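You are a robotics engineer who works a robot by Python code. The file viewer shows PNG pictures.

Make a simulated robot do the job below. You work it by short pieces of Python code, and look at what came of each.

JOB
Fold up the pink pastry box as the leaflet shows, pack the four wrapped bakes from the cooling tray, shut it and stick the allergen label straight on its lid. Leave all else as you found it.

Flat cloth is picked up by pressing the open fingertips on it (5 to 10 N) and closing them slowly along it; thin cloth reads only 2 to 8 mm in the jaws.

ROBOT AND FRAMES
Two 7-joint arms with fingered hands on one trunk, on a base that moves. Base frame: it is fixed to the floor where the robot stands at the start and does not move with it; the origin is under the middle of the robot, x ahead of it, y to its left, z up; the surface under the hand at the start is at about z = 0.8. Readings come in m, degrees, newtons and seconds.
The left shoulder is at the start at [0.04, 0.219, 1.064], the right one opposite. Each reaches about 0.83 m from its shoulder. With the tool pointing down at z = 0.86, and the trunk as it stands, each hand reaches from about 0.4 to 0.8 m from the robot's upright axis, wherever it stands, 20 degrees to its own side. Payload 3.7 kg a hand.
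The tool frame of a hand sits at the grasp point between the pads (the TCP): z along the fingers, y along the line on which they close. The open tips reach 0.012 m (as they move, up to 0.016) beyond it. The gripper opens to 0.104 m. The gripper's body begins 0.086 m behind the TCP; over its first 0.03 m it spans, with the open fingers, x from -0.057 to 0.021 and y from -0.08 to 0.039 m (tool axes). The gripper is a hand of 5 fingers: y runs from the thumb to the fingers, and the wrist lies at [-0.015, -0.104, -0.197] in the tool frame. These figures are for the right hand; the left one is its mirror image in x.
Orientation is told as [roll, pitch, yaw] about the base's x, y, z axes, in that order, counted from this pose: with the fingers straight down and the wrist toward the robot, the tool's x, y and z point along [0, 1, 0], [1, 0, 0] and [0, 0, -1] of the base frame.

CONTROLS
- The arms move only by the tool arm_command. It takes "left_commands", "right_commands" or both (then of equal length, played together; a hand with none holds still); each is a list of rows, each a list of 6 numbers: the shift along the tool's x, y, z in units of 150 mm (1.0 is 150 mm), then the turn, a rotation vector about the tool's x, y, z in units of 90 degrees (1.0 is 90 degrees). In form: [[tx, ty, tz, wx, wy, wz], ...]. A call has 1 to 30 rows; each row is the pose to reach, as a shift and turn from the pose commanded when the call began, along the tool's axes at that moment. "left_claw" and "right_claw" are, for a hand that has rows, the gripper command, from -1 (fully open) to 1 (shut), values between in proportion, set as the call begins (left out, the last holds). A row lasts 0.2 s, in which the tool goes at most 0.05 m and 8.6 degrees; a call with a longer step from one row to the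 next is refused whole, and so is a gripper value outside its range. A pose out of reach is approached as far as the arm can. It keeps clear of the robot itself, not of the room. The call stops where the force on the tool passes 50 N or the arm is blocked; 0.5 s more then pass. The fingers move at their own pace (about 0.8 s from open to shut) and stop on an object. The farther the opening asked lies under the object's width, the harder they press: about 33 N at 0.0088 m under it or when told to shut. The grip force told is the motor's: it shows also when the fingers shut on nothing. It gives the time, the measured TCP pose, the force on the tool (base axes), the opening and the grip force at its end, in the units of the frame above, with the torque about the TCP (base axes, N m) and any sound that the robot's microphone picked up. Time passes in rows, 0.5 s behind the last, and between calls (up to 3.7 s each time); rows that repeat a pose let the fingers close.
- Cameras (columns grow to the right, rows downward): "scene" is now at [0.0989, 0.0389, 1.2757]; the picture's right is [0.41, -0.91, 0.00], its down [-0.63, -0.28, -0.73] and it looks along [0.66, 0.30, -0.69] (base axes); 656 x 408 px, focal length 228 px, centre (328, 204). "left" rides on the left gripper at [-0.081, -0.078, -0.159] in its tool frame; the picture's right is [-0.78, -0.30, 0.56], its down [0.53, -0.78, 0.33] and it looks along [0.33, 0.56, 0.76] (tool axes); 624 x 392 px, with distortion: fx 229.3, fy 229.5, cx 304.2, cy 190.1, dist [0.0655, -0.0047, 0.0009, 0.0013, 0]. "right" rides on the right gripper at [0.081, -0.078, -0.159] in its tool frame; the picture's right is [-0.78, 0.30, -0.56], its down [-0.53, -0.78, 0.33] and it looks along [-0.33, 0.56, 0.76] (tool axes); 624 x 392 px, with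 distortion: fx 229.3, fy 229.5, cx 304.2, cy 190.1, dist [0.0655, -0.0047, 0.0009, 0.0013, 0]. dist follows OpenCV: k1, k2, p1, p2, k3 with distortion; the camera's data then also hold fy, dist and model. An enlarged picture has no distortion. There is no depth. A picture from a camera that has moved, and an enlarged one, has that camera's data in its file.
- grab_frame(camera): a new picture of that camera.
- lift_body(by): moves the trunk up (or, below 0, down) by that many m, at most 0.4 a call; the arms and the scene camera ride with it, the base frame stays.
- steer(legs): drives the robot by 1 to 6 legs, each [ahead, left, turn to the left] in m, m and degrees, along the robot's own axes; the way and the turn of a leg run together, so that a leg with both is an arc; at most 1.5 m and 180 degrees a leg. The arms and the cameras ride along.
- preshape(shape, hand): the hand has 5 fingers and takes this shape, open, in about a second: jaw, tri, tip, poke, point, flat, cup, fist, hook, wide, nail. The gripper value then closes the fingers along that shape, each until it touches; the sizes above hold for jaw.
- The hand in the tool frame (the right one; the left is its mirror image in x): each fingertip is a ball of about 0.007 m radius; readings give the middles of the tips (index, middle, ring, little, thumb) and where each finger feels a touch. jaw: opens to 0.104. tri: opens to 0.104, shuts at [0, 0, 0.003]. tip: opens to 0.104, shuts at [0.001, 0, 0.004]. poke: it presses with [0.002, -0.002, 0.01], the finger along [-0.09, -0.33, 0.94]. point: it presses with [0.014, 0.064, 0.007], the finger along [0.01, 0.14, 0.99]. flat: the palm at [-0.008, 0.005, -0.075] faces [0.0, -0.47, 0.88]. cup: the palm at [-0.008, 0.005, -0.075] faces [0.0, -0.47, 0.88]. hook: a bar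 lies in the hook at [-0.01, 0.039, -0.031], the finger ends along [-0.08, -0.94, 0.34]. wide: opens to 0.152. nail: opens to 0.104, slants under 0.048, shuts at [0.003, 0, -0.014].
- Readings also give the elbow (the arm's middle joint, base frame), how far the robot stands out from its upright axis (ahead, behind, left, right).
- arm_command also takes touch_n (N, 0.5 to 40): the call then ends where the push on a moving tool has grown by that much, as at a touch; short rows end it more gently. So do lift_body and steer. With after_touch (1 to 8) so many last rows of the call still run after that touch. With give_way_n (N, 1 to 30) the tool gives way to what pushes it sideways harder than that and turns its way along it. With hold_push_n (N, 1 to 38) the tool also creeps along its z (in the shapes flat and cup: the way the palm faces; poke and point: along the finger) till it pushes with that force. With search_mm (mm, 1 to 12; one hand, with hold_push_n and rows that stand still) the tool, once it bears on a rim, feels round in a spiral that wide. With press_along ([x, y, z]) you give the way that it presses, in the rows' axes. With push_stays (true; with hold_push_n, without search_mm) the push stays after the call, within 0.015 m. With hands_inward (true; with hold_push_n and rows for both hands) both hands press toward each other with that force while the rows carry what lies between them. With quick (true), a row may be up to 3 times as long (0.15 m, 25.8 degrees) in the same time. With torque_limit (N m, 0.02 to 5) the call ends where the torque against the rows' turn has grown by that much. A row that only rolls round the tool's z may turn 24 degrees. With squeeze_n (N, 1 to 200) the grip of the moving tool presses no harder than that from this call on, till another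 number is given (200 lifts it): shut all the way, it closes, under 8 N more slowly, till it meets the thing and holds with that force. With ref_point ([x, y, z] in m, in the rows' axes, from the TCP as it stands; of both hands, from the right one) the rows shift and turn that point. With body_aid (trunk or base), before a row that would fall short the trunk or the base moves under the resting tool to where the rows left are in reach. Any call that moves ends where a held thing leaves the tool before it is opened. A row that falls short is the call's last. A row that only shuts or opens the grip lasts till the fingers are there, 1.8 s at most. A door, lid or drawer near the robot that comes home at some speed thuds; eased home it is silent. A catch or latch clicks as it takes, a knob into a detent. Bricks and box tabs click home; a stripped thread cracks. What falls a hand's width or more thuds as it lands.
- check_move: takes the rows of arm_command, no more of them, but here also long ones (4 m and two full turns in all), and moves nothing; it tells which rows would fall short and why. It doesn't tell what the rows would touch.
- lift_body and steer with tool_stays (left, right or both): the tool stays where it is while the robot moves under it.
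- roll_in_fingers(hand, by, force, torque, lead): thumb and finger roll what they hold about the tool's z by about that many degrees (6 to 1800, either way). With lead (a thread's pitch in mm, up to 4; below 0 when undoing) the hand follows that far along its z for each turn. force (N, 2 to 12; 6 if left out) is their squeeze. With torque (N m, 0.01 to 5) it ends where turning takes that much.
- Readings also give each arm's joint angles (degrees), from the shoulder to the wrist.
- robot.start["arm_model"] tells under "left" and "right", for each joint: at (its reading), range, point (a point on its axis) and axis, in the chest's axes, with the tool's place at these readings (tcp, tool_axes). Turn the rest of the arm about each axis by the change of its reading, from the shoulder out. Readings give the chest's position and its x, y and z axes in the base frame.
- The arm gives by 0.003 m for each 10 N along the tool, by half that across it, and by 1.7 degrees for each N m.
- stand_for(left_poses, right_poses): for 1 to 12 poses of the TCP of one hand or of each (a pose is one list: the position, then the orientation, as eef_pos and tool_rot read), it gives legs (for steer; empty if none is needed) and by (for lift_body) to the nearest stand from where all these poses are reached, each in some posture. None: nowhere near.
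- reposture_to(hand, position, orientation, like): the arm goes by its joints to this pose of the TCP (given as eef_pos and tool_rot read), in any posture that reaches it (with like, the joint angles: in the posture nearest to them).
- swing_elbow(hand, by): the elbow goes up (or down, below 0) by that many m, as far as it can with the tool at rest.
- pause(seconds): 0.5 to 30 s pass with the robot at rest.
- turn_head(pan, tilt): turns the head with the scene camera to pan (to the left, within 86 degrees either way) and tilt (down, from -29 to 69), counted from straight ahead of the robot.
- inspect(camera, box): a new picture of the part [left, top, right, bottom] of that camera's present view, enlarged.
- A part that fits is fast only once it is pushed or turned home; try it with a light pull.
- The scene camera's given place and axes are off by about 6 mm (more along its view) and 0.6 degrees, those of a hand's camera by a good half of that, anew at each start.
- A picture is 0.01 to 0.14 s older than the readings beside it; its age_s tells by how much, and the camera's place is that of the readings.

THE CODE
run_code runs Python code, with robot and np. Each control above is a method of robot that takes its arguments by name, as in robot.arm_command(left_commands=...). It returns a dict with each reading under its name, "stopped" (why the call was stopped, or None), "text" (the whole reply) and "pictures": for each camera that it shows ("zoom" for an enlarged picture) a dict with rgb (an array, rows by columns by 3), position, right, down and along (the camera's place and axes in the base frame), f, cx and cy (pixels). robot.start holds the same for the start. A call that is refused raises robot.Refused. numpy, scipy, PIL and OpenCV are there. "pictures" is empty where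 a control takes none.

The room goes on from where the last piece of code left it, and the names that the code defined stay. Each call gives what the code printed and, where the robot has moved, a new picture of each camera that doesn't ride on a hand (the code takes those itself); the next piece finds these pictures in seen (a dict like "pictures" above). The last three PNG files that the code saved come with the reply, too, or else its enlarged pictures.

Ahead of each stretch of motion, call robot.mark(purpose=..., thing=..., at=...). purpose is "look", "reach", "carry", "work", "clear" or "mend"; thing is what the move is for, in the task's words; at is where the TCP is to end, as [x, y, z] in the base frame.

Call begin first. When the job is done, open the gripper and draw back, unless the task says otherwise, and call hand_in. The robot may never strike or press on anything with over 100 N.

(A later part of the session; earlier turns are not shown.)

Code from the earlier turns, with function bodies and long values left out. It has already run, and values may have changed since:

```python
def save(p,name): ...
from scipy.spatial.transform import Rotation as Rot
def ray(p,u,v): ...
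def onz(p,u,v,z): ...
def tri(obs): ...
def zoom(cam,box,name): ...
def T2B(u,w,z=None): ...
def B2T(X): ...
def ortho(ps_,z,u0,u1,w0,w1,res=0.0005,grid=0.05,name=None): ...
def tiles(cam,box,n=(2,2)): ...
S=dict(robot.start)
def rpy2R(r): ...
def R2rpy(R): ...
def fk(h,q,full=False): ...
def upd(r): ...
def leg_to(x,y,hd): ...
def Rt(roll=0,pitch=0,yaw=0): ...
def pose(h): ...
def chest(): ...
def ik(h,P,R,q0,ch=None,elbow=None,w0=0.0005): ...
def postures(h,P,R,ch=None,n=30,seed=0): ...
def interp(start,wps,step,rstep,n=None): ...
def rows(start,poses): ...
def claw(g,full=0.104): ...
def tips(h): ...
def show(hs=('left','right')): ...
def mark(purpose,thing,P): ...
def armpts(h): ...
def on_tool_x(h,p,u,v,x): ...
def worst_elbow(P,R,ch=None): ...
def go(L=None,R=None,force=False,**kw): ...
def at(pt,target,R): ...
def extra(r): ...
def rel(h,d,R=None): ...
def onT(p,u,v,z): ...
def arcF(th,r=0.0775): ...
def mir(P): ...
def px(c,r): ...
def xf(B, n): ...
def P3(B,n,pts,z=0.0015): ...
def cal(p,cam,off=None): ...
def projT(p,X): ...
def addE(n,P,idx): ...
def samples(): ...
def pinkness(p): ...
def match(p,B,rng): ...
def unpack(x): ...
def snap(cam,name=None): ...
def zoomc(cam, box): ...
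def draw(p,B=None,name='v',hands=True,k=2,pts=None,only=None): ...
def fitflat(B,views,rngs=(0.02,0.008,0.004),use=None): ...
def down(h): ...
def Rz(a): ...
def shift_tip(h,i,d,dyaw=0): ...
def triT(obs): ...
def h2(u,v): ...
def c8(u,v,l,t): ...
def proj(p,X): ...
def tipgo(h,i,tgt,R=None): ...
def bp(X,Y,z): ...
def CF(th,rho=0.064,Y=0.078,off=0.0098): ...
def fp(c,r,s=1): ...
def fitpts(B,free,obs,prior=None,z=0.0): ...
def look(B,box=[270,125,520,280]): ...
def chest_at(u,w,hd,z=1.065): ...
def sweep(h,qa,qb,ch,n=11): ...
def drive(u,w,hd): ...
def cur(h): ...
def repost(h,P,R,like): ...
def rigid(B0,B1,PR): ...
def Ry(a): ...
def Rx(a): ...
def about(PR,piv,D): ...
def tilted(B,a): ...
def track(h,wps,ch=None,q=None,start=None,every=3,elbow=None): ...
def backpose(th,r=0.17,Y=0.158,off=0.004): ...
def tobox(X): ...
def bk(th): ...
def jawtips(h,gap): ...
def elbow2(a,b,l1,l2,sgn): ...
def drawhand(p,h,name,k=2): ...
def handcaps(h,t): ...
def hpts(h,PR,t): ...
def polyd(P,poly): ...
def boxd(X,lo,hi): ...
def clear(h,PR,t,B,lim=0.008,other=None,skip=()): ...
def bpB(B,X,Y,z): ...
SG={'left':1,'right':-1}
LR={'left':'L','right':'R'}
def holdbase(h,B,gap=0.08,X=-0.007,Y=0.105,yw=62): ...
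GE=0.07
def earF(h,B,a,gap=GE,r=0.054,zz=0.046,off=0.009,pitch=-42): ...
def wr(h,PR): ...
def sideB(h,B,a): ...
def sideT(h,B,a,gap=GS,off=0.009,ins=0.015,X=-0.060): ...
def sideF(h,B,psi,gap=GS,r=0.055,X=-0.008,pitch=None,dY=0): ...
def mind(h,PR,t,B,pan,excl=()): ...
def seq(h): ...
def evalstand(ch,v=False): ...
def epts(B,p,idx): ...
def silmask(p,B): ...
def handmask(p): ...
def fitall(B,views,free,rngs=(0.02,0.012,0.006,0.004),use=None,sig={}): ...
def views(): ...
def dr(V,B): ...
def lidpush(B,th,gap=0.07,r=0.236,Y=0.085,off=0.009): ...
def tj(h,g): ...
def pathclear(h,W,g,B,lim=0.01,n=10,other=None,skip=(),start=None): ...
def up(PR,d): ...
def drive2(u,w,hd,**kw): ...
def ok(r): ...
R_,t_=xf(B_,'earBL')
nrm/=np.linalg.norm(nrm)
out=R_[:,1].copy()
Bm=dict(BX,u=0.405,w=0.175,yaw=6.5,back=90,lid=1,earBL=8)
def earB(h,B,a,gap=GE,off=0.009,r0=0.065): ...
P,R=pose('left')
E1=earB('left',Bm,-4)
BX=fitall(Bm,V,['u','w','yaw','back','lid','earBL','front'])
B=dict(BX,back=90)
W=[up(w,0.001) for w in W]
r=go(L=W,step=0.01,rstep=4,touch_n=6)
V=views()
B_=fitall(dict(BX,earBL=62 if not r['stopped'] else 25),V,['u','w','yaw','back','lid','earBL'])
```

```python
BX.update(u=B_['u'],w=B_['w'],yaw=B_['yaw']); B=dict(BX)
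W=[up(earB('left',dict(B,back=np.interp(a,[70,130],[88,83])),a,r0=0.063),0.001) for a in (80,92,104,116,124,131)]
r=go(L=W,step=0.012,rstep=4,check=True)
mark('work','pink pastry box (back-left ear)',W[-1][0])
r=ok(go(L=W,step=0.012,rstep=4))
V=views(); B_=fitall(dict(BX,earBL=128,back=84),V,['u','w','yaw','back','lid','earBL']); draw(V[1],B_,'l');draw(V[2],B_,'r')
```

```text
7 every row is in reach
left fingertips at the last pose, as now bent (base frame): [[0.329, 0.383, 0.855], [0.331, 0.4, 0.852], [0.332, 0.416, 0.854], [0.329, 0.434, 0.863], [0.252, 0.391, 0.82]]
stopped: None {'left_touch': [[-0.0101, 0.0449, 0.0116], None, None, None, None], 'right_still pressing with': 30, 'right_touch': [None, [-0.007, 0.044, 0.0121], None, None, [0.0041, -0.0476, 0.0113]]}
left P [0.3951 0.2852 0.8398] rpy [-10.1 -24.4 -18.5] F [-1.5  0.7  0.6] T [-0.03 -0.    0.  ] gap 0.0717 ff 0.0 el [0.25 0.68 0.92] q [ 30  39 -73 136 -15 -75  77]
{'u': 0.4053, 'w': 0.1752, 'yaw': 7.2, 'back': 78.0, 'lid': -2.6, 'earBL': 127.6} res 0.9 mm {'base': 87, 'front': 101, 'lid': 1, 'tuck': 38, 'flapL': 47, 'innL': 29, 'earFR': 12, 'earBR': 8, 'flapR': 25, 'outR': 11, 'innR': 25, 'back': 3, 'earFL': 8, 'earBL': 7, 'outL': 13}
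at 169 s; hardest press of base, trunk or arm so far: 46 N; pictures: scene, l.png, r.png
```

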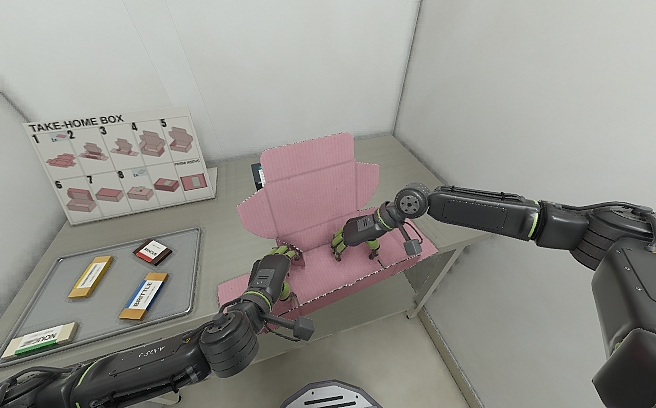

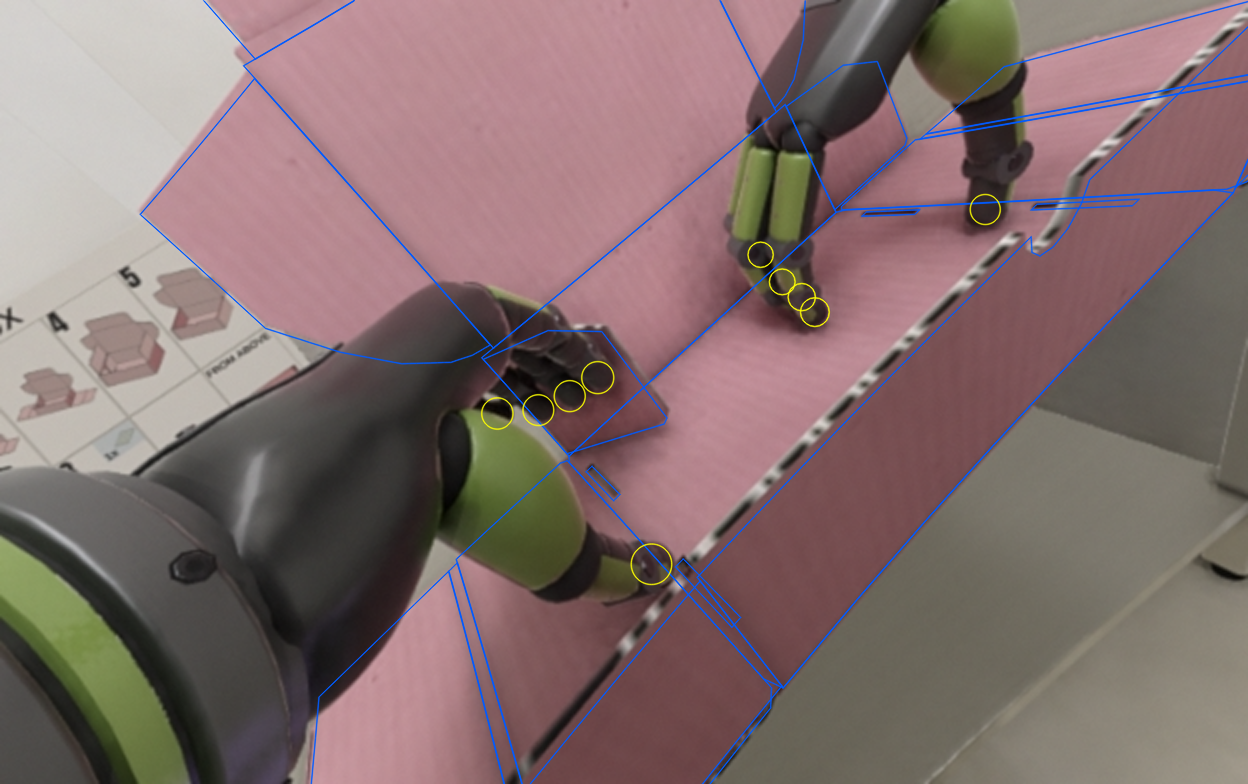

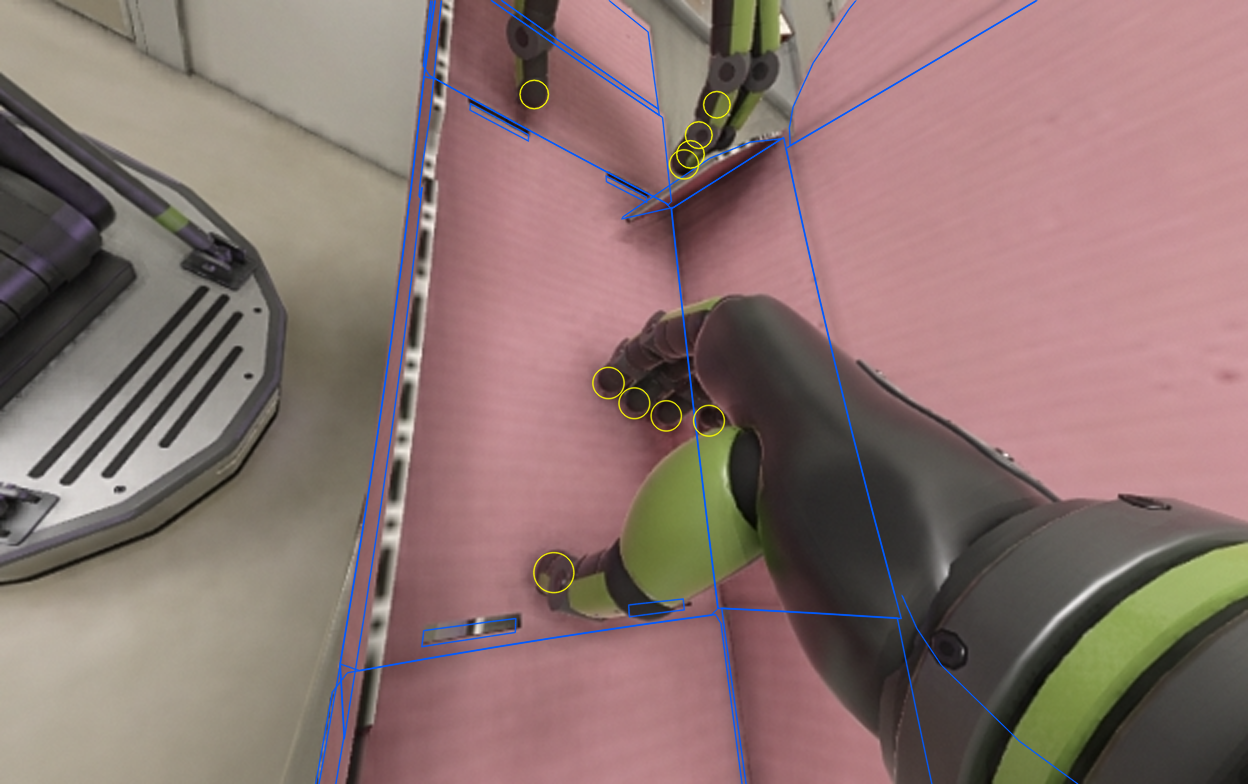

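```python
GF=0.088
def earF(h,B,a,gap=GF,r=0.061,off=0.009,pitch=-46):
    s=SG[h]; n='earF'+LR[h]; b=dict(B); b[n]=a; zz=np.interp(a,[60,110],[0.017,0.032])
    c=P3(b,n,(-0.0795-zz,s*(0.1209+r)),-off)[0]
    yw=np.interp(a,[0,128],[-62,-74])
    return at(jawtips(h,gap)[4],c,Rz(B['yaw'])@Rt(0,pitch,s*yw))
B=dict(BX,back=87,lid=0,earBL=88,front=83)
OR=('right',pose('right'),S['right_fingertips'])
for a in (-12,0,20,40,60,80,100,115,131):
    b=dict(B,earFL=max(a,0),front=np.interp(a,[0,60,130],[87,85,76])); PR=earF('left',b,a)
    print(a,np.round(PR[0],3),wr('left',PR),clear('left',PR,tj('left',GF),b,0.015,other=OR))
F0=earF('left',B,-13)
W=[up(earB('left',B,100),0.004),up(earB('left',B,72),[0,0.012,0.01]),at(tj('left',GF)[4],bpB(B,-0.085,0.228,0.826),Rz(B['yaw'])@Rt(-5,-34,-55)),F0]
pathclear('left',W,GF,B,0.01,n=14,other=OR); r=go(L=W,check=True); q=track('left',W+[earF('left',B,a) for a in (40,90,131)],every=4)
```

```text
-12 [0.302 0.311 0.856] [0.191 0.495 0.918] index2/front:7 index2/earFL:10 thumb2/earFL:12
0 [0.314 0.316 0.857] [0.203 0.5   0.919] thumb2/earFL:0 thumb2/outL:10 thumb1/earFL:11 thenar/earFL:13
20 [0.334 0.317 0.858] [0.229 0.505 0.92 ] thumb2/earFL:0 thumb2/outL:9 thumb1/outL:15
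40 [0.353 0.311 0.86 ] [0.255 0.502 0.922] thumb2/earFL:0 thumb2/outL:10
60 [0.37  0.299 0.862] [0.277 0.492 0.924] thumb2/earFL:0 thumb2/outL:12
80 [0.379 0.28  0.871] [0.293 0.477 0.933] thumb2/earFL:0
100 [0.382 0.259 0.88 ] [0.302 0.458 0.942] thumb2/earFL:0
115 [0.378 0.242 0.884] [0.304 0.443 0.946] thumb2/earFL:0
131 [0.371 0.225 0.884] [0.301 0.428 0.946] thumb2/earFL:0 thumb1/earFL:12
l 0 [0.388 0.297 0.838] ring2/earBL:-6 middle2/earBL:0 thumb2/outL:6 middle1/earBL:8
l 1 [0.381 0.31  0.836] middle2/earBL:-9 middle1/earBL:2 index2/earBL:3 ring2/earBL:4 thumb2/outL:6 index1/earBL:9 thumb1/earFL:10
l 2 [0.377 0.324 0.834] index2/earBL:-9 middle2/earBL:1 index1/earBL:3 middle1/earBL:7 thumb2/outL:8 thumb1/earFL:9
l 3 [0.378 0.344 0.835] index2/earBL:5
l 12 [0.308 0.329 0.855] thumb2/earFL:6
l 13 [0.3   0.311 0.854] index2/front:9
10 left hand would fall short: row 8 (row 8: joint 4 at its end (1 is at the shoulder); short by 0.017 m and 7.0 degrees; another posture of the arm reaches the last pose; with body_aid the robot looks for a place from which the rows are in reach)
left fingertips at the last pose, as now bent (base frame): [[0.213, 0.363, 0.882], [0.224, 0.376, 0.883], [0.232, 0.39, 0.886], [0.234, 0.407, 0.896], [0.169, 0.404, 0.822]]
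[ 31  44 -72 137 -10 -70  79] err 0.000 0.0 el [0.24 0.7  0.94] wr [0.252 0.405 0.974] cam [0.245 0.299 0.969]
[ 36  62 -71 138  14 -48  76] err 0.000 0.0 el [0.23 0.76 1.01] wr [0.288 0.475 0.988] cam [0.264 0.371 0.99 ]
[ 35  70 -71 140  15 -36  70] err 0.000 0.0 el [0.21 0.79 1.04] wr [0.282 0.509 0.991] cam [0.245 0.408 0.99 ]
[ 20  73 -68 144 -20 -31  81] err 0.001 0.1 el [0.18 0.8  1.04] wr [0.234 0.52  0.971] cam [0.189 0.424 0.965]
[ 14  68 -73 142 -56 -32  95] err 0.000 0.0 el [0.17 0.79 1.01] wr [0.199 0.509 0.936] cam [0.148 0.415 0.928]
[ 16  64 -70 136 -64 -25 103] err 0.000 0.0 el [0.18 0.78 1.  ] wr [0.231 0.499 0.921] cam [0.175 0.409 0.913]
[ 31  59 -74 130 -51 -17  98] err 0.000 0.0 el [0.22 0.76 0.99] wr [0.288 0.477 0.933] cam [0.225 0.392 0.925]
[ 44  51 -84 126 -39 -19  91] err 0.000 0.0 el [0.27 0.72 0.99] wr [0.306 0.429 0.94 ] cam [0.235 0.349 0.933]
at 169 s; hardest press of base, trunk or arm so far: 46 N; pictures: scene
```

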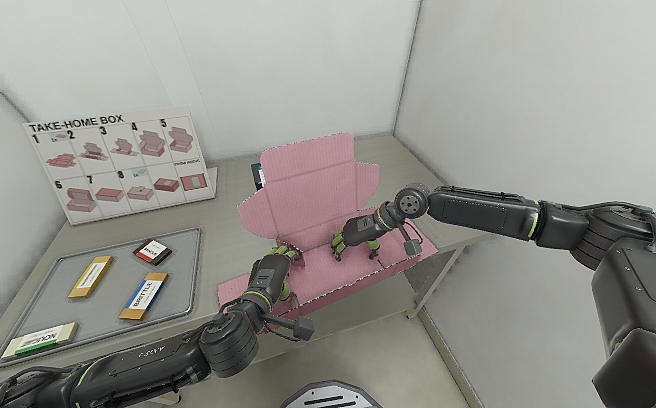

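```python
W=[up(earB('left',B,112),0.003),up(earB('left',B,92),0.005),up(earB('left',B,72),[0.002,0.012,0.012])]
mark('clear','pink pastry box (back-left ear)',W[-1][0])
r=ok(go(L=W,step=0.025))
V=views(); BX=fitall(dict(BX,earBL=88,back=87,lid=-1),V,['u','w','yaw','back','lid','earBL','front']); draw(V[1],BX,'l');draw(V[2],BX,'r')
GF=0.098
def earF(h,B,a,gap=GF,r=0.061,off=0.009,pitch=-46,y0=-84,y1=-76):
    s=SG[h]; n='earF'+LR[h]; b=dict(B); b[n]=a; zz=np.interp(a,[60,110],[0.017,0.030])
    c=P3(b,n,(-0.0795-zz,s*(0.1209+r)),-off)[0]
    yw=np.interp(a,[0,128],[y0,y1])
    return at(jawtips(h,gap)[4],c,Rz(B['yaw'])@Rt(0,pitch,s*yw))
B=dict(BX)
for a in (-10,0,20,40,60,80,100,115,131):
    b=dict(B,earFL=max(a,0),front=np.interp(a,[0,60,130],[87,85,76])); PR=earF('left',b,a)
    print(a,np.round(PR[0],3),wr('left',PR),clear('left',PR,tj('left',GF),b,0.015,other=OR))
F0=earF('left',B,-11)
W=[at(tj('left',GF)[4],bpB(B,-0.05,0.245,0.83),Rz(B['yaw'])@Rt(-10,-25,-62)),at(tj('left',GF)[4],bpB(B,-0.102,0.222,0.828),Rz(B['yaw'])@Rt(0,-44,-82)),F0]
pathclear('left',W,GF,B,0.012,n=14,other=OR); r=go(L=W,check=True)
```

```text
stopped: None {'right_still pressing with': 30, 'right_touch': [None, [-0.007, 0.0462, 0.0116], None, None, [0.0037, -0.0501, 0.0105]]}
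left P [0.3795 0.3666 0.8379] rpy [-20.9  -8.  -31.1] F [ 0.   0.  -0.5] T [ 0.02  0.   -0.01] gap 0.0712 ff 0.0 el [0.23 0.78 1.04] q [ 42  68 -72 136  32 -41  65]
{'u': 0.4053, 'w': 0.1747, 'yaw': 7.2, 'back': 78.0, 'lid': -2.6, 'earBL': 82.2, 'front': 84.3} res 0.8 mm {'base': 60, 'front': 76, 'back': 5, 'lid': 1, 'tuck': 39, 'earFL': 26, 'earBL': 15, 'flapL': 46, 'outL': 22, 'innL': 31, 'earFR': 11, 'earBR': 3, 'flapR': 25, 'outR': 11, 'innR': 23}
-10 [0.293 0.303 0.86 ] [0.258 0.515 0.922] middle2/front:10 thumb2/earFL:10 thenar/earFL:11 thumb1/earFL:12
0 [0.303 0.307 0.86 ] [0.268 0.519 0.922] thumb2/earFL:0 thumb1/earFL:4 thenar/earFL:5 thumb2/outL:10 index2/front:11 middle2/front:15
20 [0.324 0.309 0.862] [0.286 0.52  0.924] thumb2/earFL:0 thumb2/outL:9 thumb1/earFL:10 thenar/earFL:11
40 [0.346 0.304 0.863] [0.302 0.514 0.925] thumb2/earFL:0 thumb2/outL:10
60 [0.364 0.292 0.865] [0.316 0.501 0.927] thumb2/earFL:0 thumb2/outL:12
80 [0.375 0.275 0.874] [0.323 0.483 0.936] thumb2/earFL:0
100 [0.38  0.254 0.882] [0.323 0.461 0.944] thumb2/earFL:0
115 [0.378 0.238 0.886] [0.318 0.444 0.948] thumb2/earFL:0
131 [0.372 0.222 0.886] [0.309 0.427 0.948] thumb2/earFL:0 thumb1/earFL:13
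l 2 [0.368 0.368 0.847] index2/earBL:12
l 12 [0.289 0.32  0.863] thumb2/earFL:11
l 13 [0.291 0.303 0.859] middle2/front:10 thenar/earFL:10 thumb2/earFL:11
9 every row is in reach
left fingertips at the last pose, as now bent (base frame): [[0.199, 0.345, 0.887], [0.213, 0.353, 0.887], [0.226, 0.363, 0.89], [0.235, 0.378, 0.9], [0.173, 0.399, 0.827]]
at 171 s; hardest press of base, trunk or arm so far: 46 N; pictures: scene, l.png, r.png
```

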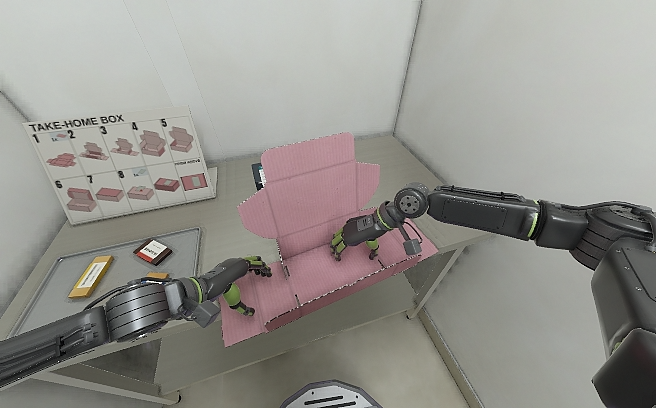

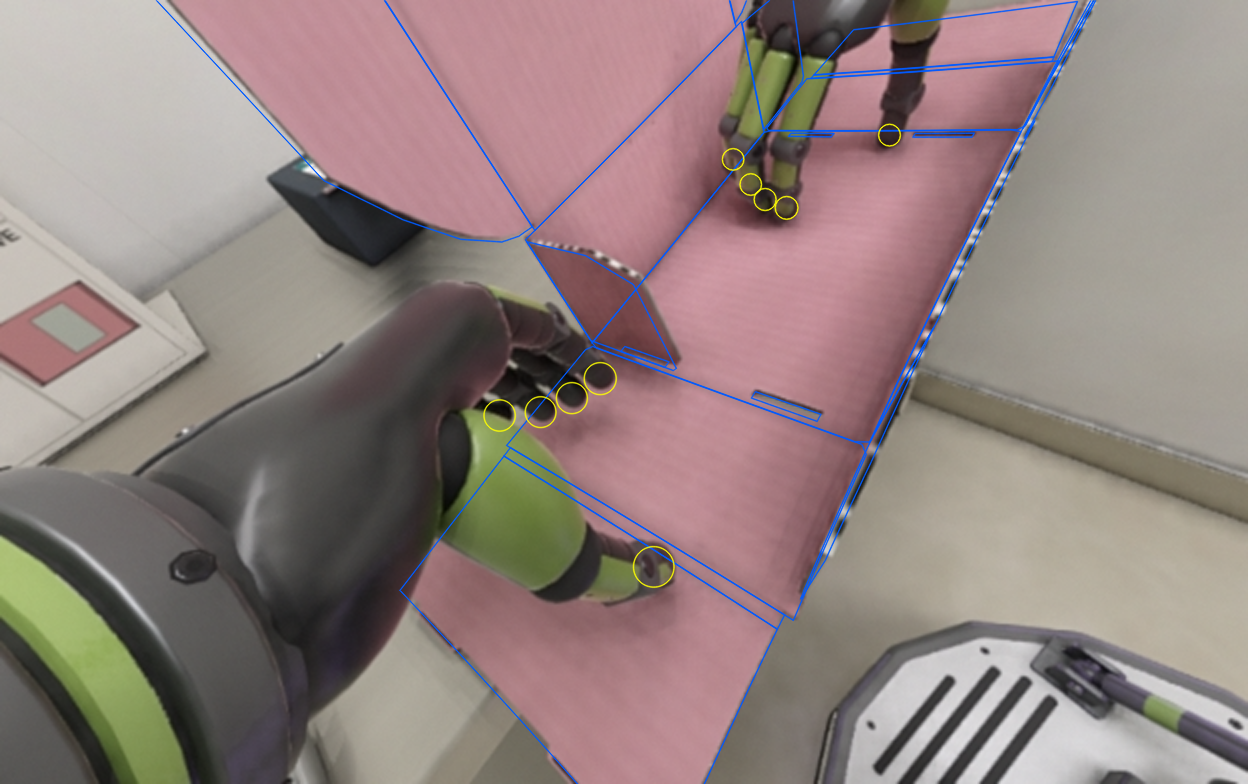

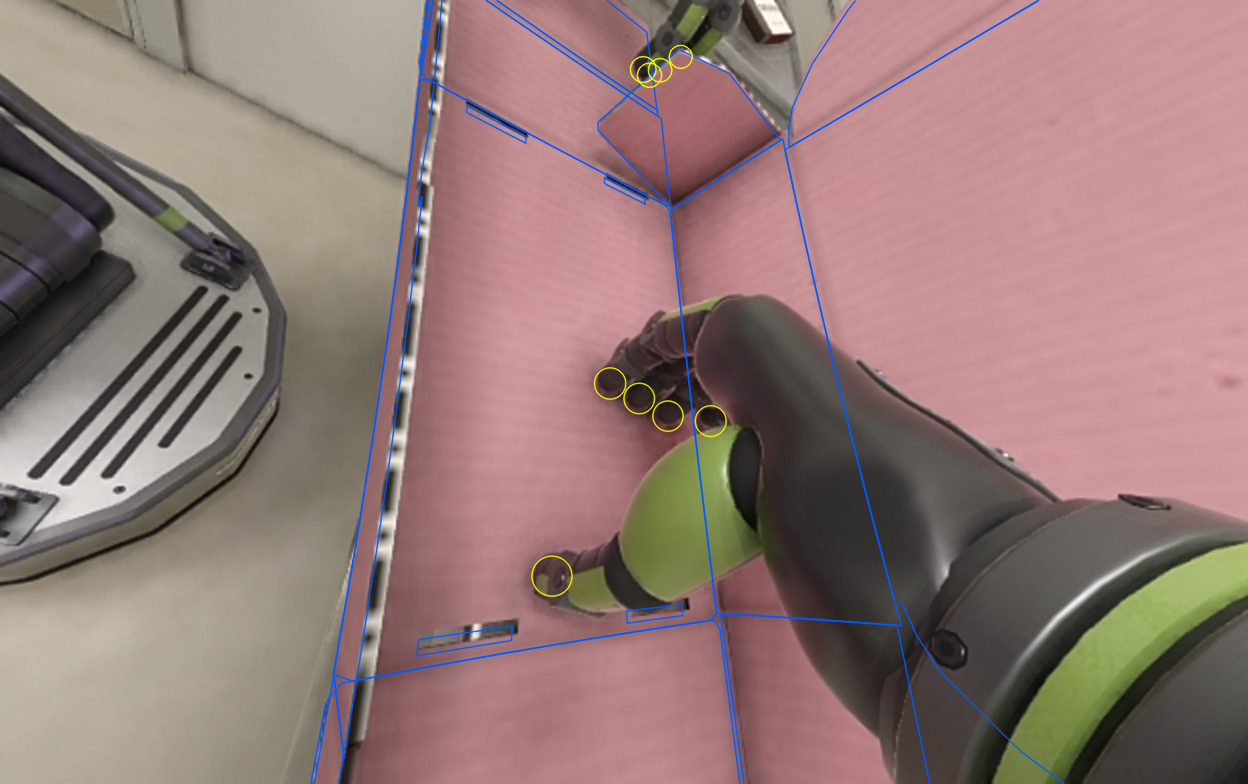

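```python
mark('reach','pink pastry box (front-left ear)',F0[0])
r=ok(go(L=W,lg=GF,step=0.03))
V=views(); BX=fitall(BX,V,['u','w','yaw','back','lid','earBL','front']); dr(V,BX)
R_,t_=xf(BX,'earFL'); print(np.round((tips('left')-t_)@R_,4))
```

```text
stopped: None {'right_still pressing with': 30, 'right_touch': [None, [-0.0074, 0.0493, 0.0123], None, None, [0.0038, -0.0547, 0.01]]}
left P [0.2907 0.3018 0.8586] rpy [  0.3 -45.9 -77.2] F [0.8 0.4 0.2] T [-0.04 -0.02  0.01] gap 0.0961 ff 0.1 el [0.16 0.78 0.99] q [  8  64 -56 133 -13   5  51]
{'u': 0.4044, 'w': 0.1756, 'yaw': 7.2, 'back': 75.8, 'lid': 2.6, 'earBL': 84.7, 'front': 85.0} res 0.7 mm {'base': 90, 'front': 122, 'back': 12, 'tuck': 52, 'earFL': 15, 'earBL': 22, 'flapL': 37, 'outL': 32, 'innL': 27, 'earFR': 33, 'earBR': 5, 'flapR': 25, 'outR': 19, 'innR': 24}
[[-0.176   0.0974 -0.0112]
 [-0.1736  0.0986  0.0061]
 [-0.1758  0.1018  0.0232]
 [-0.1867  0.1188  0.0371]
 [-0.0962  0.1764 -0.0202]]
at 173 s; hardest press of base, trunk or arm so far: 46 N; pictures: scene, a.png, l.png, r.png
```

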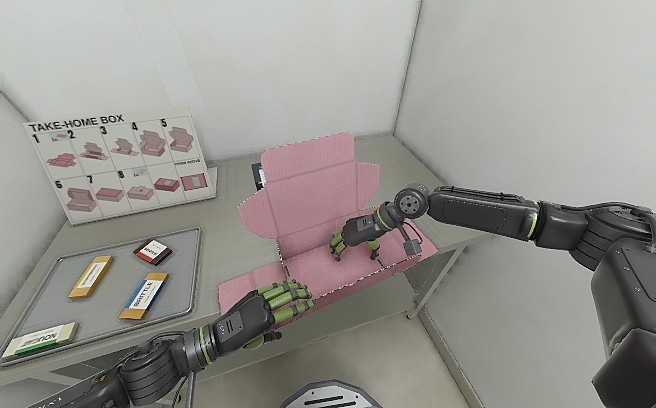

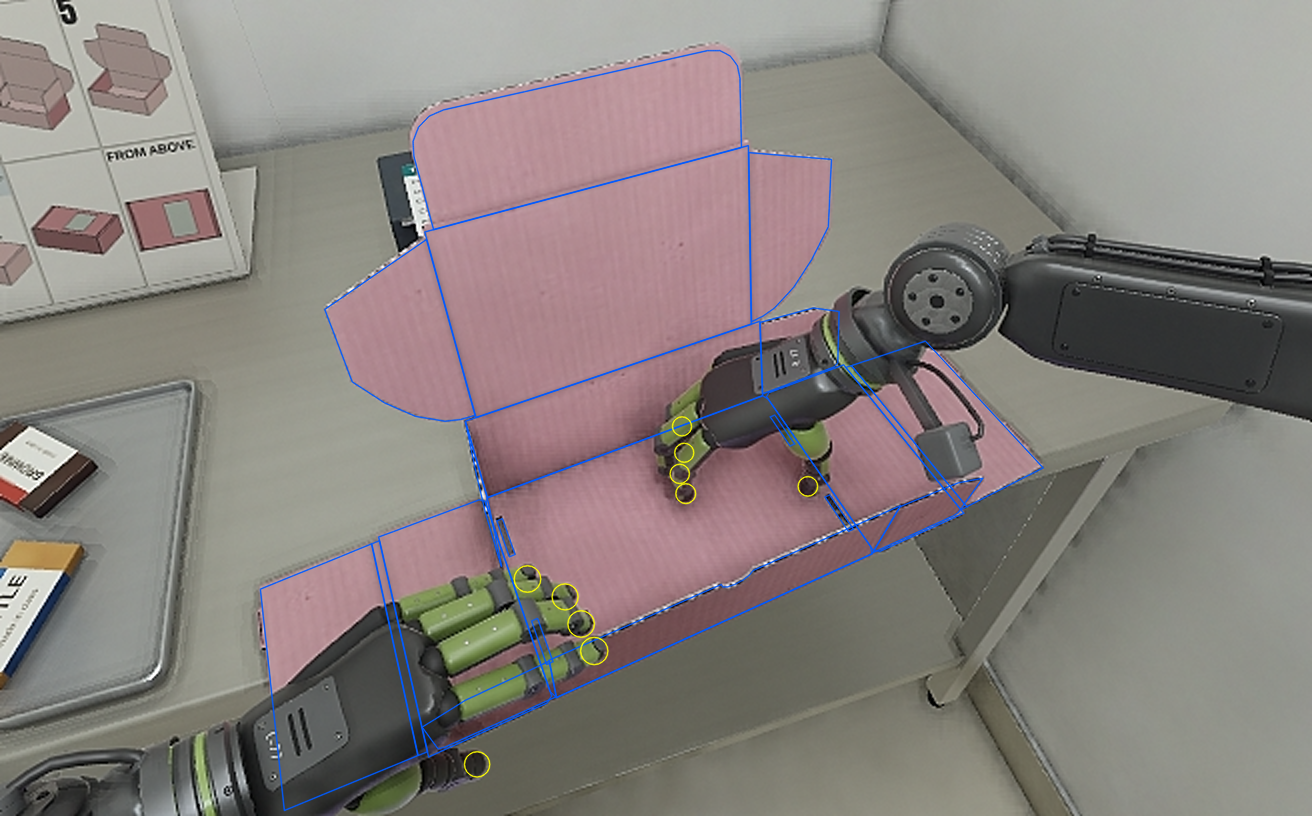

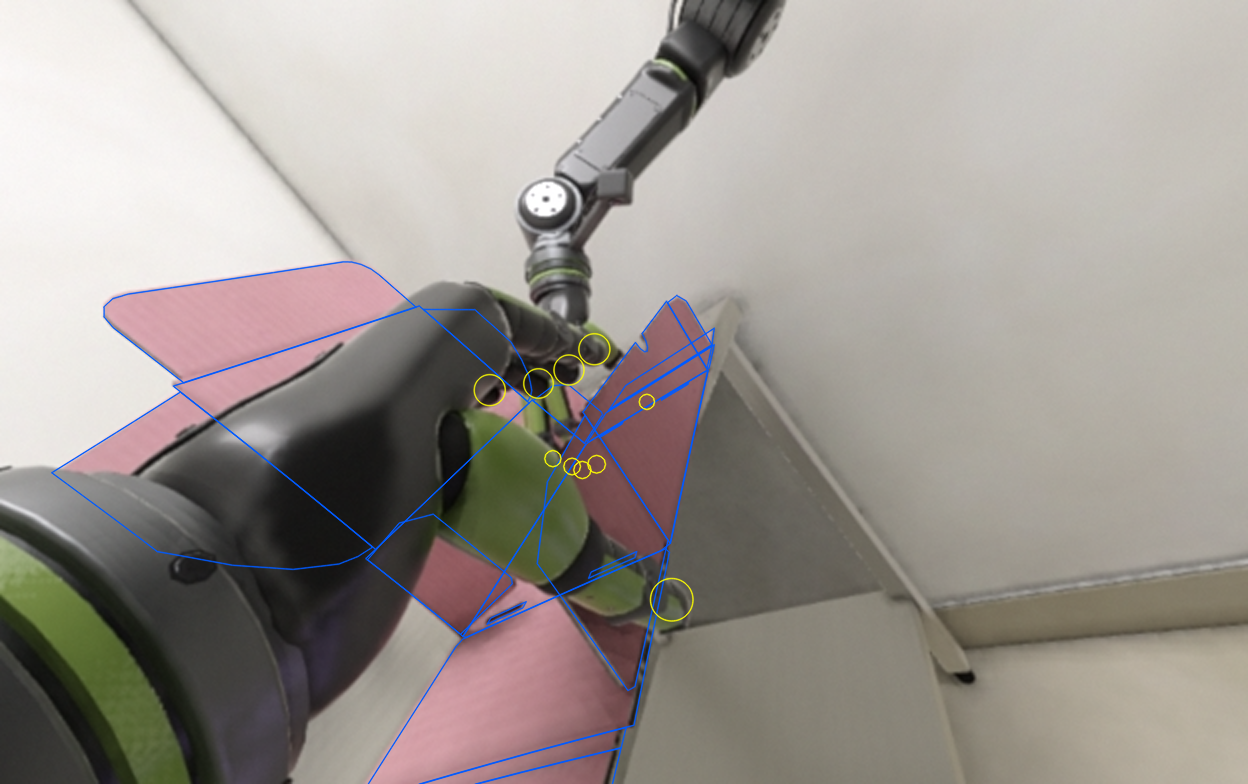

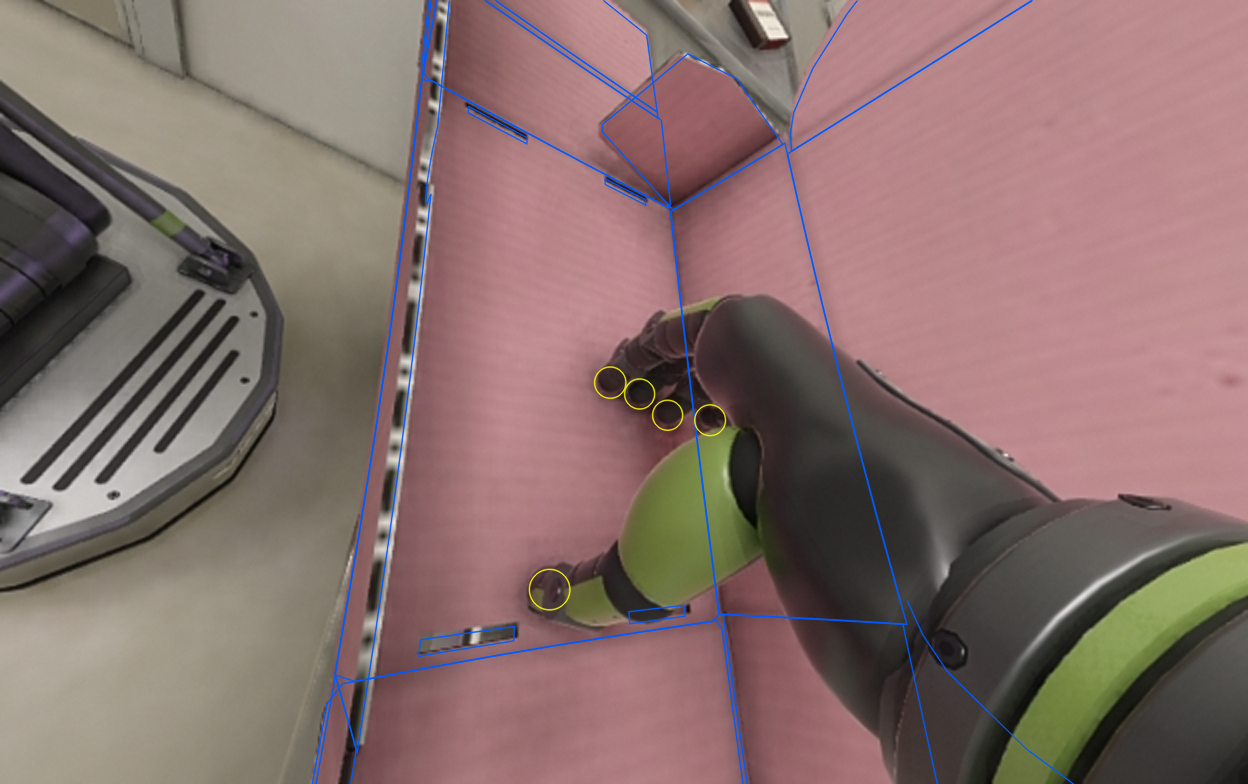

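```python
def earF(h,B,a,r=0.060,off=0.009,pitch=-46,y0=-84,y1=-76,tip=None):
    s=SG[h]; n='earF'+LR[h]; b=dict(B); b[n]=a; zz=np.interp(a,[60,110],[0.017,0.028])
    c=P3(b,n,(-0.0795-zz,s*(0.1209+r)),-off)[0]
    yw=np.interp(a,[0,128],[y0,y1])
    return at(tj(h,GF)[4] if tip is None else tip,c,Rz(B['yaw'])@Rt(0,pitch,s*yw))
B=dict(BX)
W=[earF('left',dict(B,front=np.interp(a,[0,60,130],[87,86,77])),a,tip=S['left_fingertips'][4]) for a in (0,15,30,45,60,75,90,105,120,135)]
r=go(L=W,step=0.012,check=True)
mark('work','pink pastry box (front-left ear)',W[-1][0])
r=ok(go(L=W,step=0.012))
V=views(); B_=fitall(dict(BX,earFL=132,front=78),V,['u','w','yaw','front','earFL']); dr(V,B_)
```

```text
14 every row is in reach
left fingertips at the last pose, as now bent (base frame): [[0.309, 0.285, 0.92], [0.322, 0.296, 0.92], [0.335, 0.307, 0.922], [0.337, 0.328, 0.934], [0.263, 0.351, 0.84]]
stopped: None {'left_touch': [None, None, None, None, [-0.0041, -0.053, 0.0056]], 'right_still pressing with': 30, 'right_touch': [[0.0102, 0.0476, 0.0109], [-0.0065, 0.0438, 0.0112], None, None, [0.0045, -0.0509, 0.0117]]}
left P [0.3712 0.2209 0.8831] rpy [ -0.4 -45.9 -69. ] F [ 0.7  0.7 -1. ] T [ 0.02 -0.04 -0.05] gap 0.0941 ff 0.1 el [0.26 0.72 0.96] q [ 35  48 -72 127 -15 -15  63]
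{'u': 0.4043, 'w': 0.1755, 'yaw': 7.0, 'front': 75.6, 'earFL': 132.0} res 0.8 mm {'base': 59, 'front': 93, 'back': 10, 'tuck': 49, 'earBL': 14, 'flapL': 27, 'outL': 9, 'innL': 13, 'earFR': 32, 'earBR': 7, 'flapR': 25, 'outR': 19, 'innR': 41, 'rimR': 1}
at 176 s; hardest press of base, trunk or arm so far: 46 N; pictures: scene, a.png, l.png, r.png
```

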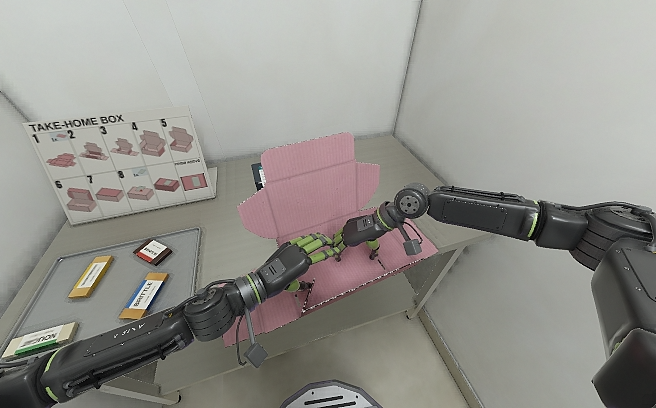

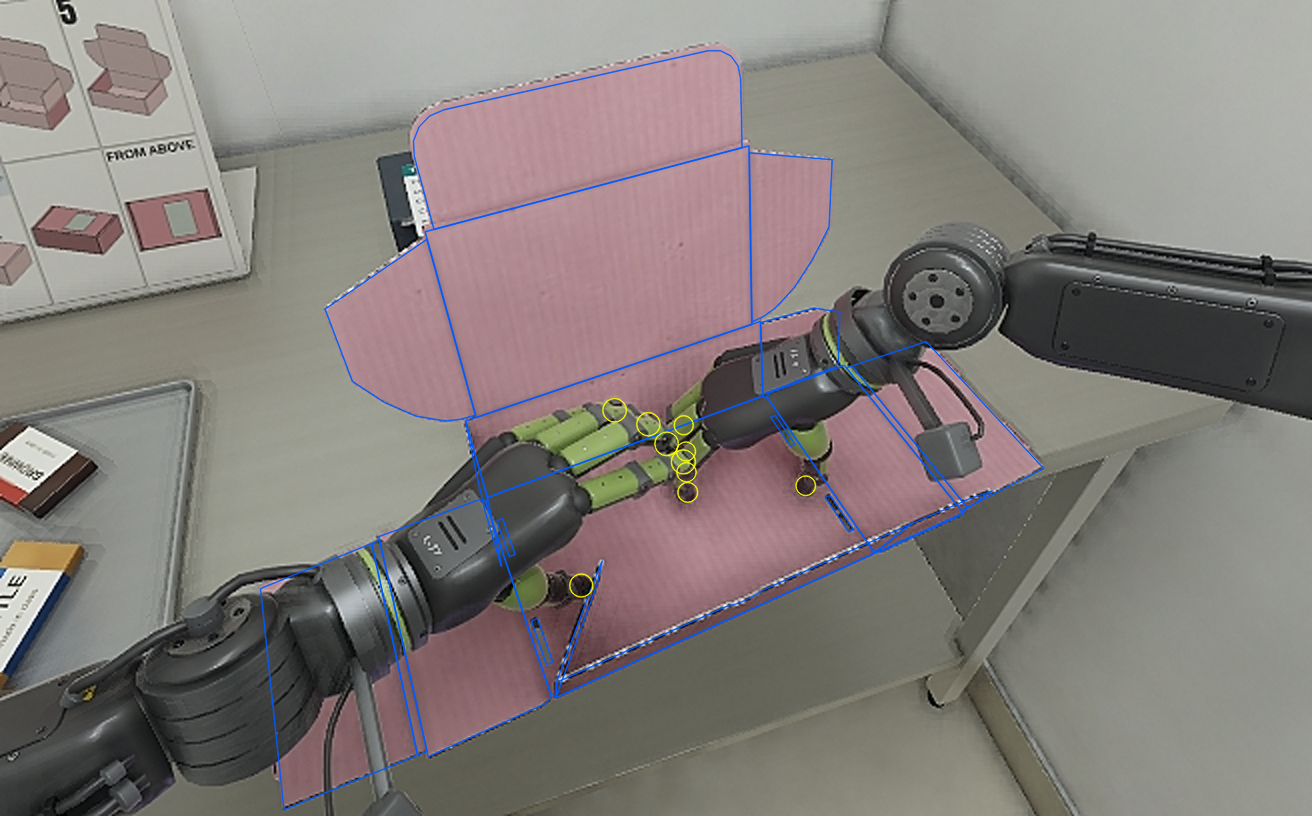

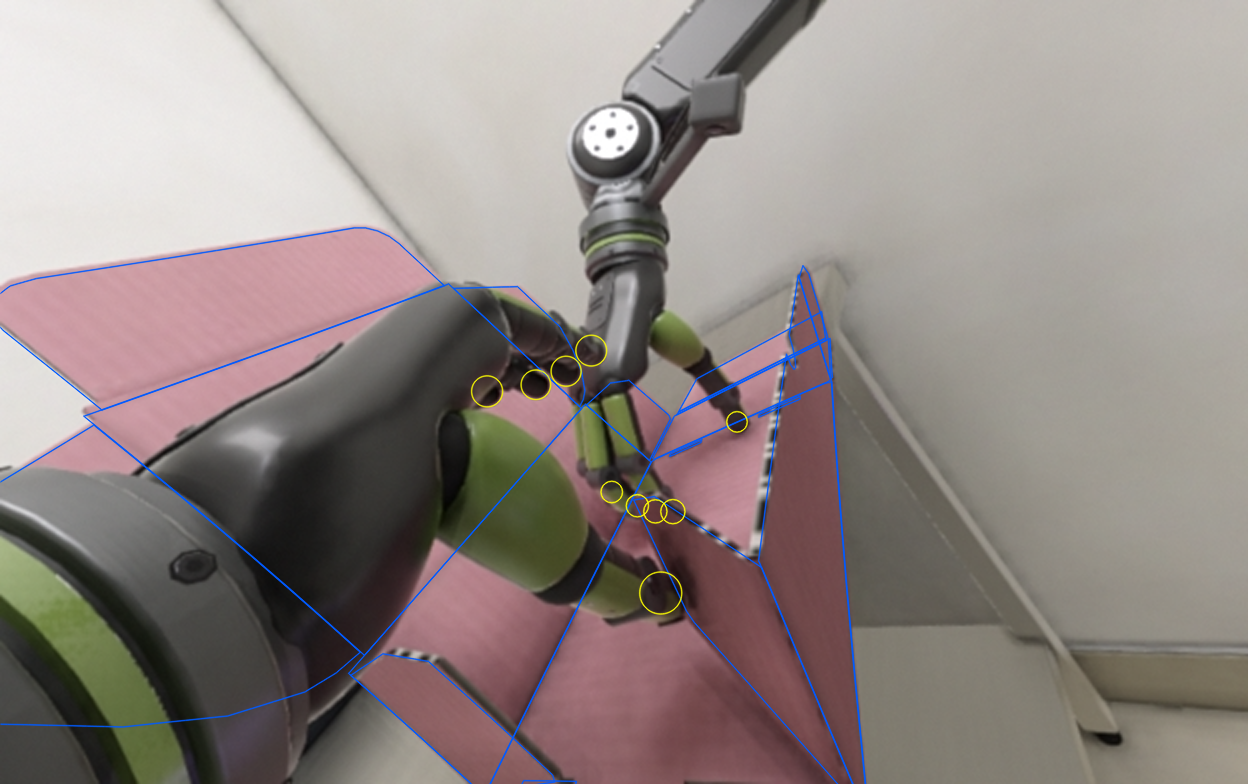

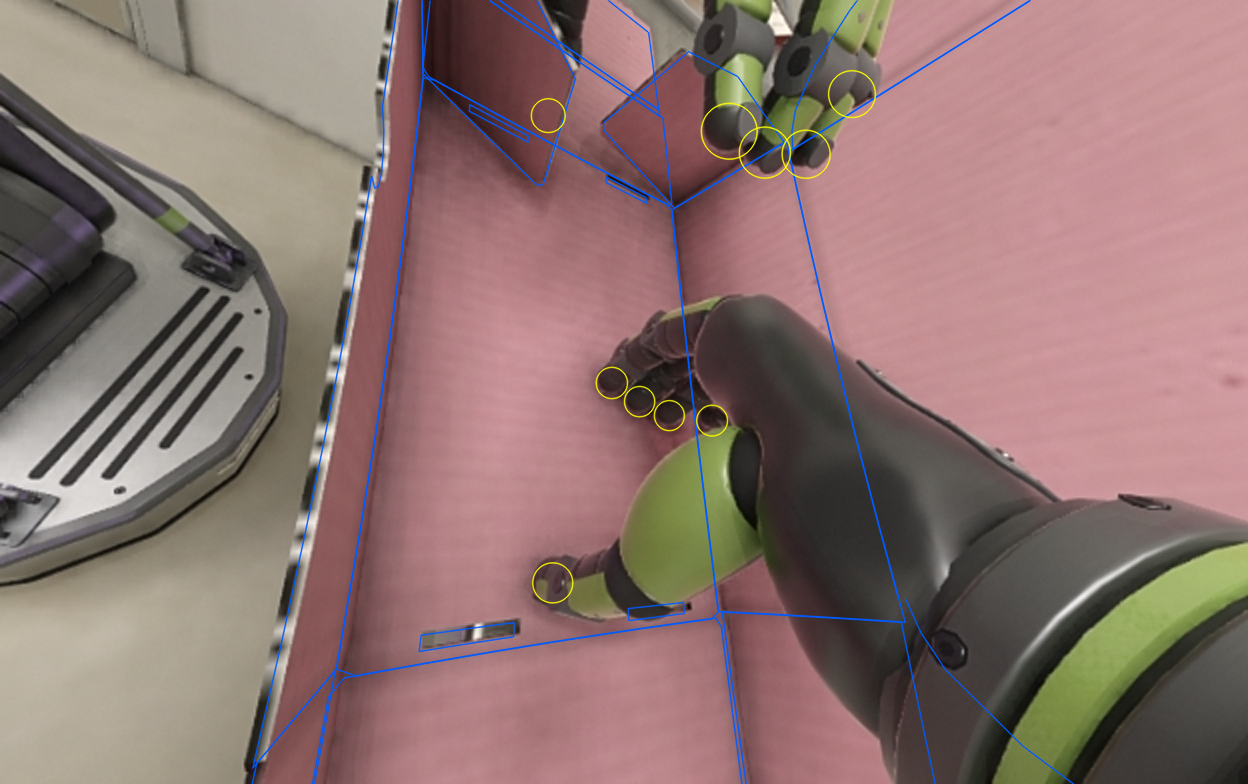

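```python
B=dict(BX,front=78)
W=[earF('left',B,a,tip=S['left_fingertips'][4]) for a in (115,95)]+[up(earF('left',B,76),[0,0.006,0.02])]
mark('clear','pink pastry box (front-left ear)',W[-1][0])
r=ok(go(L=W,step=0.025))
V=views(); BX=fitall(dict(BX,earFL=88,front=78),V,['u','w','yaw','back','lid','earBL','front','earFL']); dr(V,BX)
B=dict(BX); GH=0.06
HL=up(holdbase('left',B,gap=GH,X=0.008,Y=0.05,yw=85),0.0055)
print(np.round(tj('left',GH)@HL[1].T+HL[0],3).tolist())
WL=[up(cur('left'),[0.005,0,0.045]),(HL[0]+[-0.005,0.015,0.10],Rz(B['yaw'])@Rt(0,-12,-83)),up(HL,0.045),HL]
GE2=0.08
E0=up(earB('right',B,-10,gap=GE2,r0=0.063),0.002)
P,R=cur('right')
WR=[(P+[0,0,0.028],R),(np.array([0.43,-0.01,0.85]),Rt(0,0,70)),at(tj('right',GE2)[0],bpB(B,0.085,-0.225,0.84),E0[1]),E0]
pathclear('left',WL,GH,B,0.012,n=14,skip=('base','table')); pathclear('right',WR,GE2,B,0.012,n=14,skip=('base','table','outR','innR','rimR'))
for a in (0,20,35,50,65,80,100,131):
    b=dict(B,earBR=a,back=np.interp(a,[0,60,128],[86,86,77])); PR=up(earB('right',b,a,gap=GE2,r0=0.063),0.002)
    print(a,np.round(PR[0],3),wr('right',PR),np.round(worst_elbow(*PR),3),clear('right',PR,tj('right',GE2),b,0.012,other=('left',HL,tj('left',GH))))
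r=go(L=WL,R=WR,check=True)
```

```text
stopped: None {'right_still pressing with': 30, 'right_touch': [None, [-0.0063, 0.0434, 0.0122], None, None, [0.0042, -0.051, 0.0111]]}
left P [0.3657 0.2853 0.8939] rpy [  0.2 -46.2 -71.8] F [ 0.3  0.4 -0.6] T [ 0.01  0.01 -0.03] gap 0.0959 ff 0.1 el [0.22 0.77 1.  ] q [ 29  62 -65 130 -14  -2  65]
{'u': 0.4048, 'w': 0.1758, 'yaw': 7.1, 'back': 75.8, 'lid': 3.3, 'earBL': 83.5, 'front': 74.3, 'earFL': 31.4} res 0.7 mm {'base': 60, 'front': 103, 'tuck': 49, 'earFL': 4, 'flapL': 29, 'outL': 18, 'innL': 24, 'earFR': 29, 'earBR': 6, 'flapR': 25, 'outR': 19, 'innR': 37, 'back': 4, 'earBL': 13, 'rimR': 1}
[[0.408, 0.189, 0.815], [0.425, 0.193, 0.814], [0.441, 0.195, 0.818], [0.456, 0.199, 0.835], [0.399, 0.264, 0.816]]
r 7 [ 0.445 -0.025  0.849] little2/earBR:11
r 8 [ 0.46  -0.04   0.849] little2/earBR:0 ring2/earBR:4 ring1/earBR:7
r 9 [ 0.476 -0.056  0.848] ring2/earBR:1 middle2/earBR:2 middle1/earBR:4
r 10 [ 0.491 -0.071  0.848] index2/earBR:4 middle2/earBR:7 index1/earBR:7 middle1/earBR:11
r 11 [ 0.503 -0.074  0.844] index2/earBR:1 index1/earBR:5
r 12 [ 0.509 -0.055  0.834] index2/earBR:1 index1/earBR:2
r 13 [ 0.514 -0.035  0.825] index1/earBR:3 index2/earBR:10
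0 [ 0.501 -0.04   0.829] [ 0.493 -0.135  1.031] [-0.165 -0.135] index2/earBR:0 index1/earBR:4
20 [ 0.476 -0.041  0.829] [ 0.471 -0.145  1.027] [-0.179 -0.145] index2/earBR:0 index1/earBR:4 middle2/outR:10
35 [ 0.457 -0.036  0.829] [ 0.451 -0.152  1.019] [-0.191 -0.152] index2/earBR:0 index1/earBR:5 middle2/outR:10 ring2/outR:10 ring2/rimR:10
50 [ 0.44  -0.027  0.827] [ 0.429 -0.156  1.008] [-0.2   -0.156] index2/earBR:0 index1/earBR:4 ring2/outR:9 middle2/outR:10 ring2/table:12
65 [ 0.427 -0.013  0.829] [ 0.404 -0.157  0.998] [-0.209 -0.157] index2/earBR:0 index1/earBR:3 thumb2/innR:11
80 [0.418 0.003 0.831] [ 0.377 -0.152  0.986] [-0.217 -0.152] index2/earBR:0 index1/earBR:2 thumb2/outR:9 thumb2/rimR:10 thumb2/innR:12
100 [0.413 0.027 0.837] [ 0.341 -0.127  0.981] [-0.224 -0.127] index2/earBR:0 index1/earBR:6 thumb2/outR:10 middle2/earBR:11
131 [0.422 0.064 0.843] [ 0.304 -0.071  0.976] [-0.225 -0.071] index2/earBR:0 middle2/earBR:5 thumb2/outR:11 ring2/earBR:12
9 every row is in reach
left fingertips at the last pose, as now bent (base frame): [[0.345, 0.286, 0.815], [0.36, 0.295, 0.815], [0.375, 0.302, 0.818], [0.387, 0.311, 0.837], [0.294, 0.387, 0.817]]
right fingertips at the last pose, as now bent (base frame): [[0.499, 0.16, 0.809], [0.516, 0.157, 0.807], [0.532, 0.156, 0.809], [0.549, 0.156, 0.821], [0.49, 0.072, 0.82]]
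at 177 s; hardest press of base, trunk or arm so far: 46 N; pictures: scene, a.png, l.png, r.png
```

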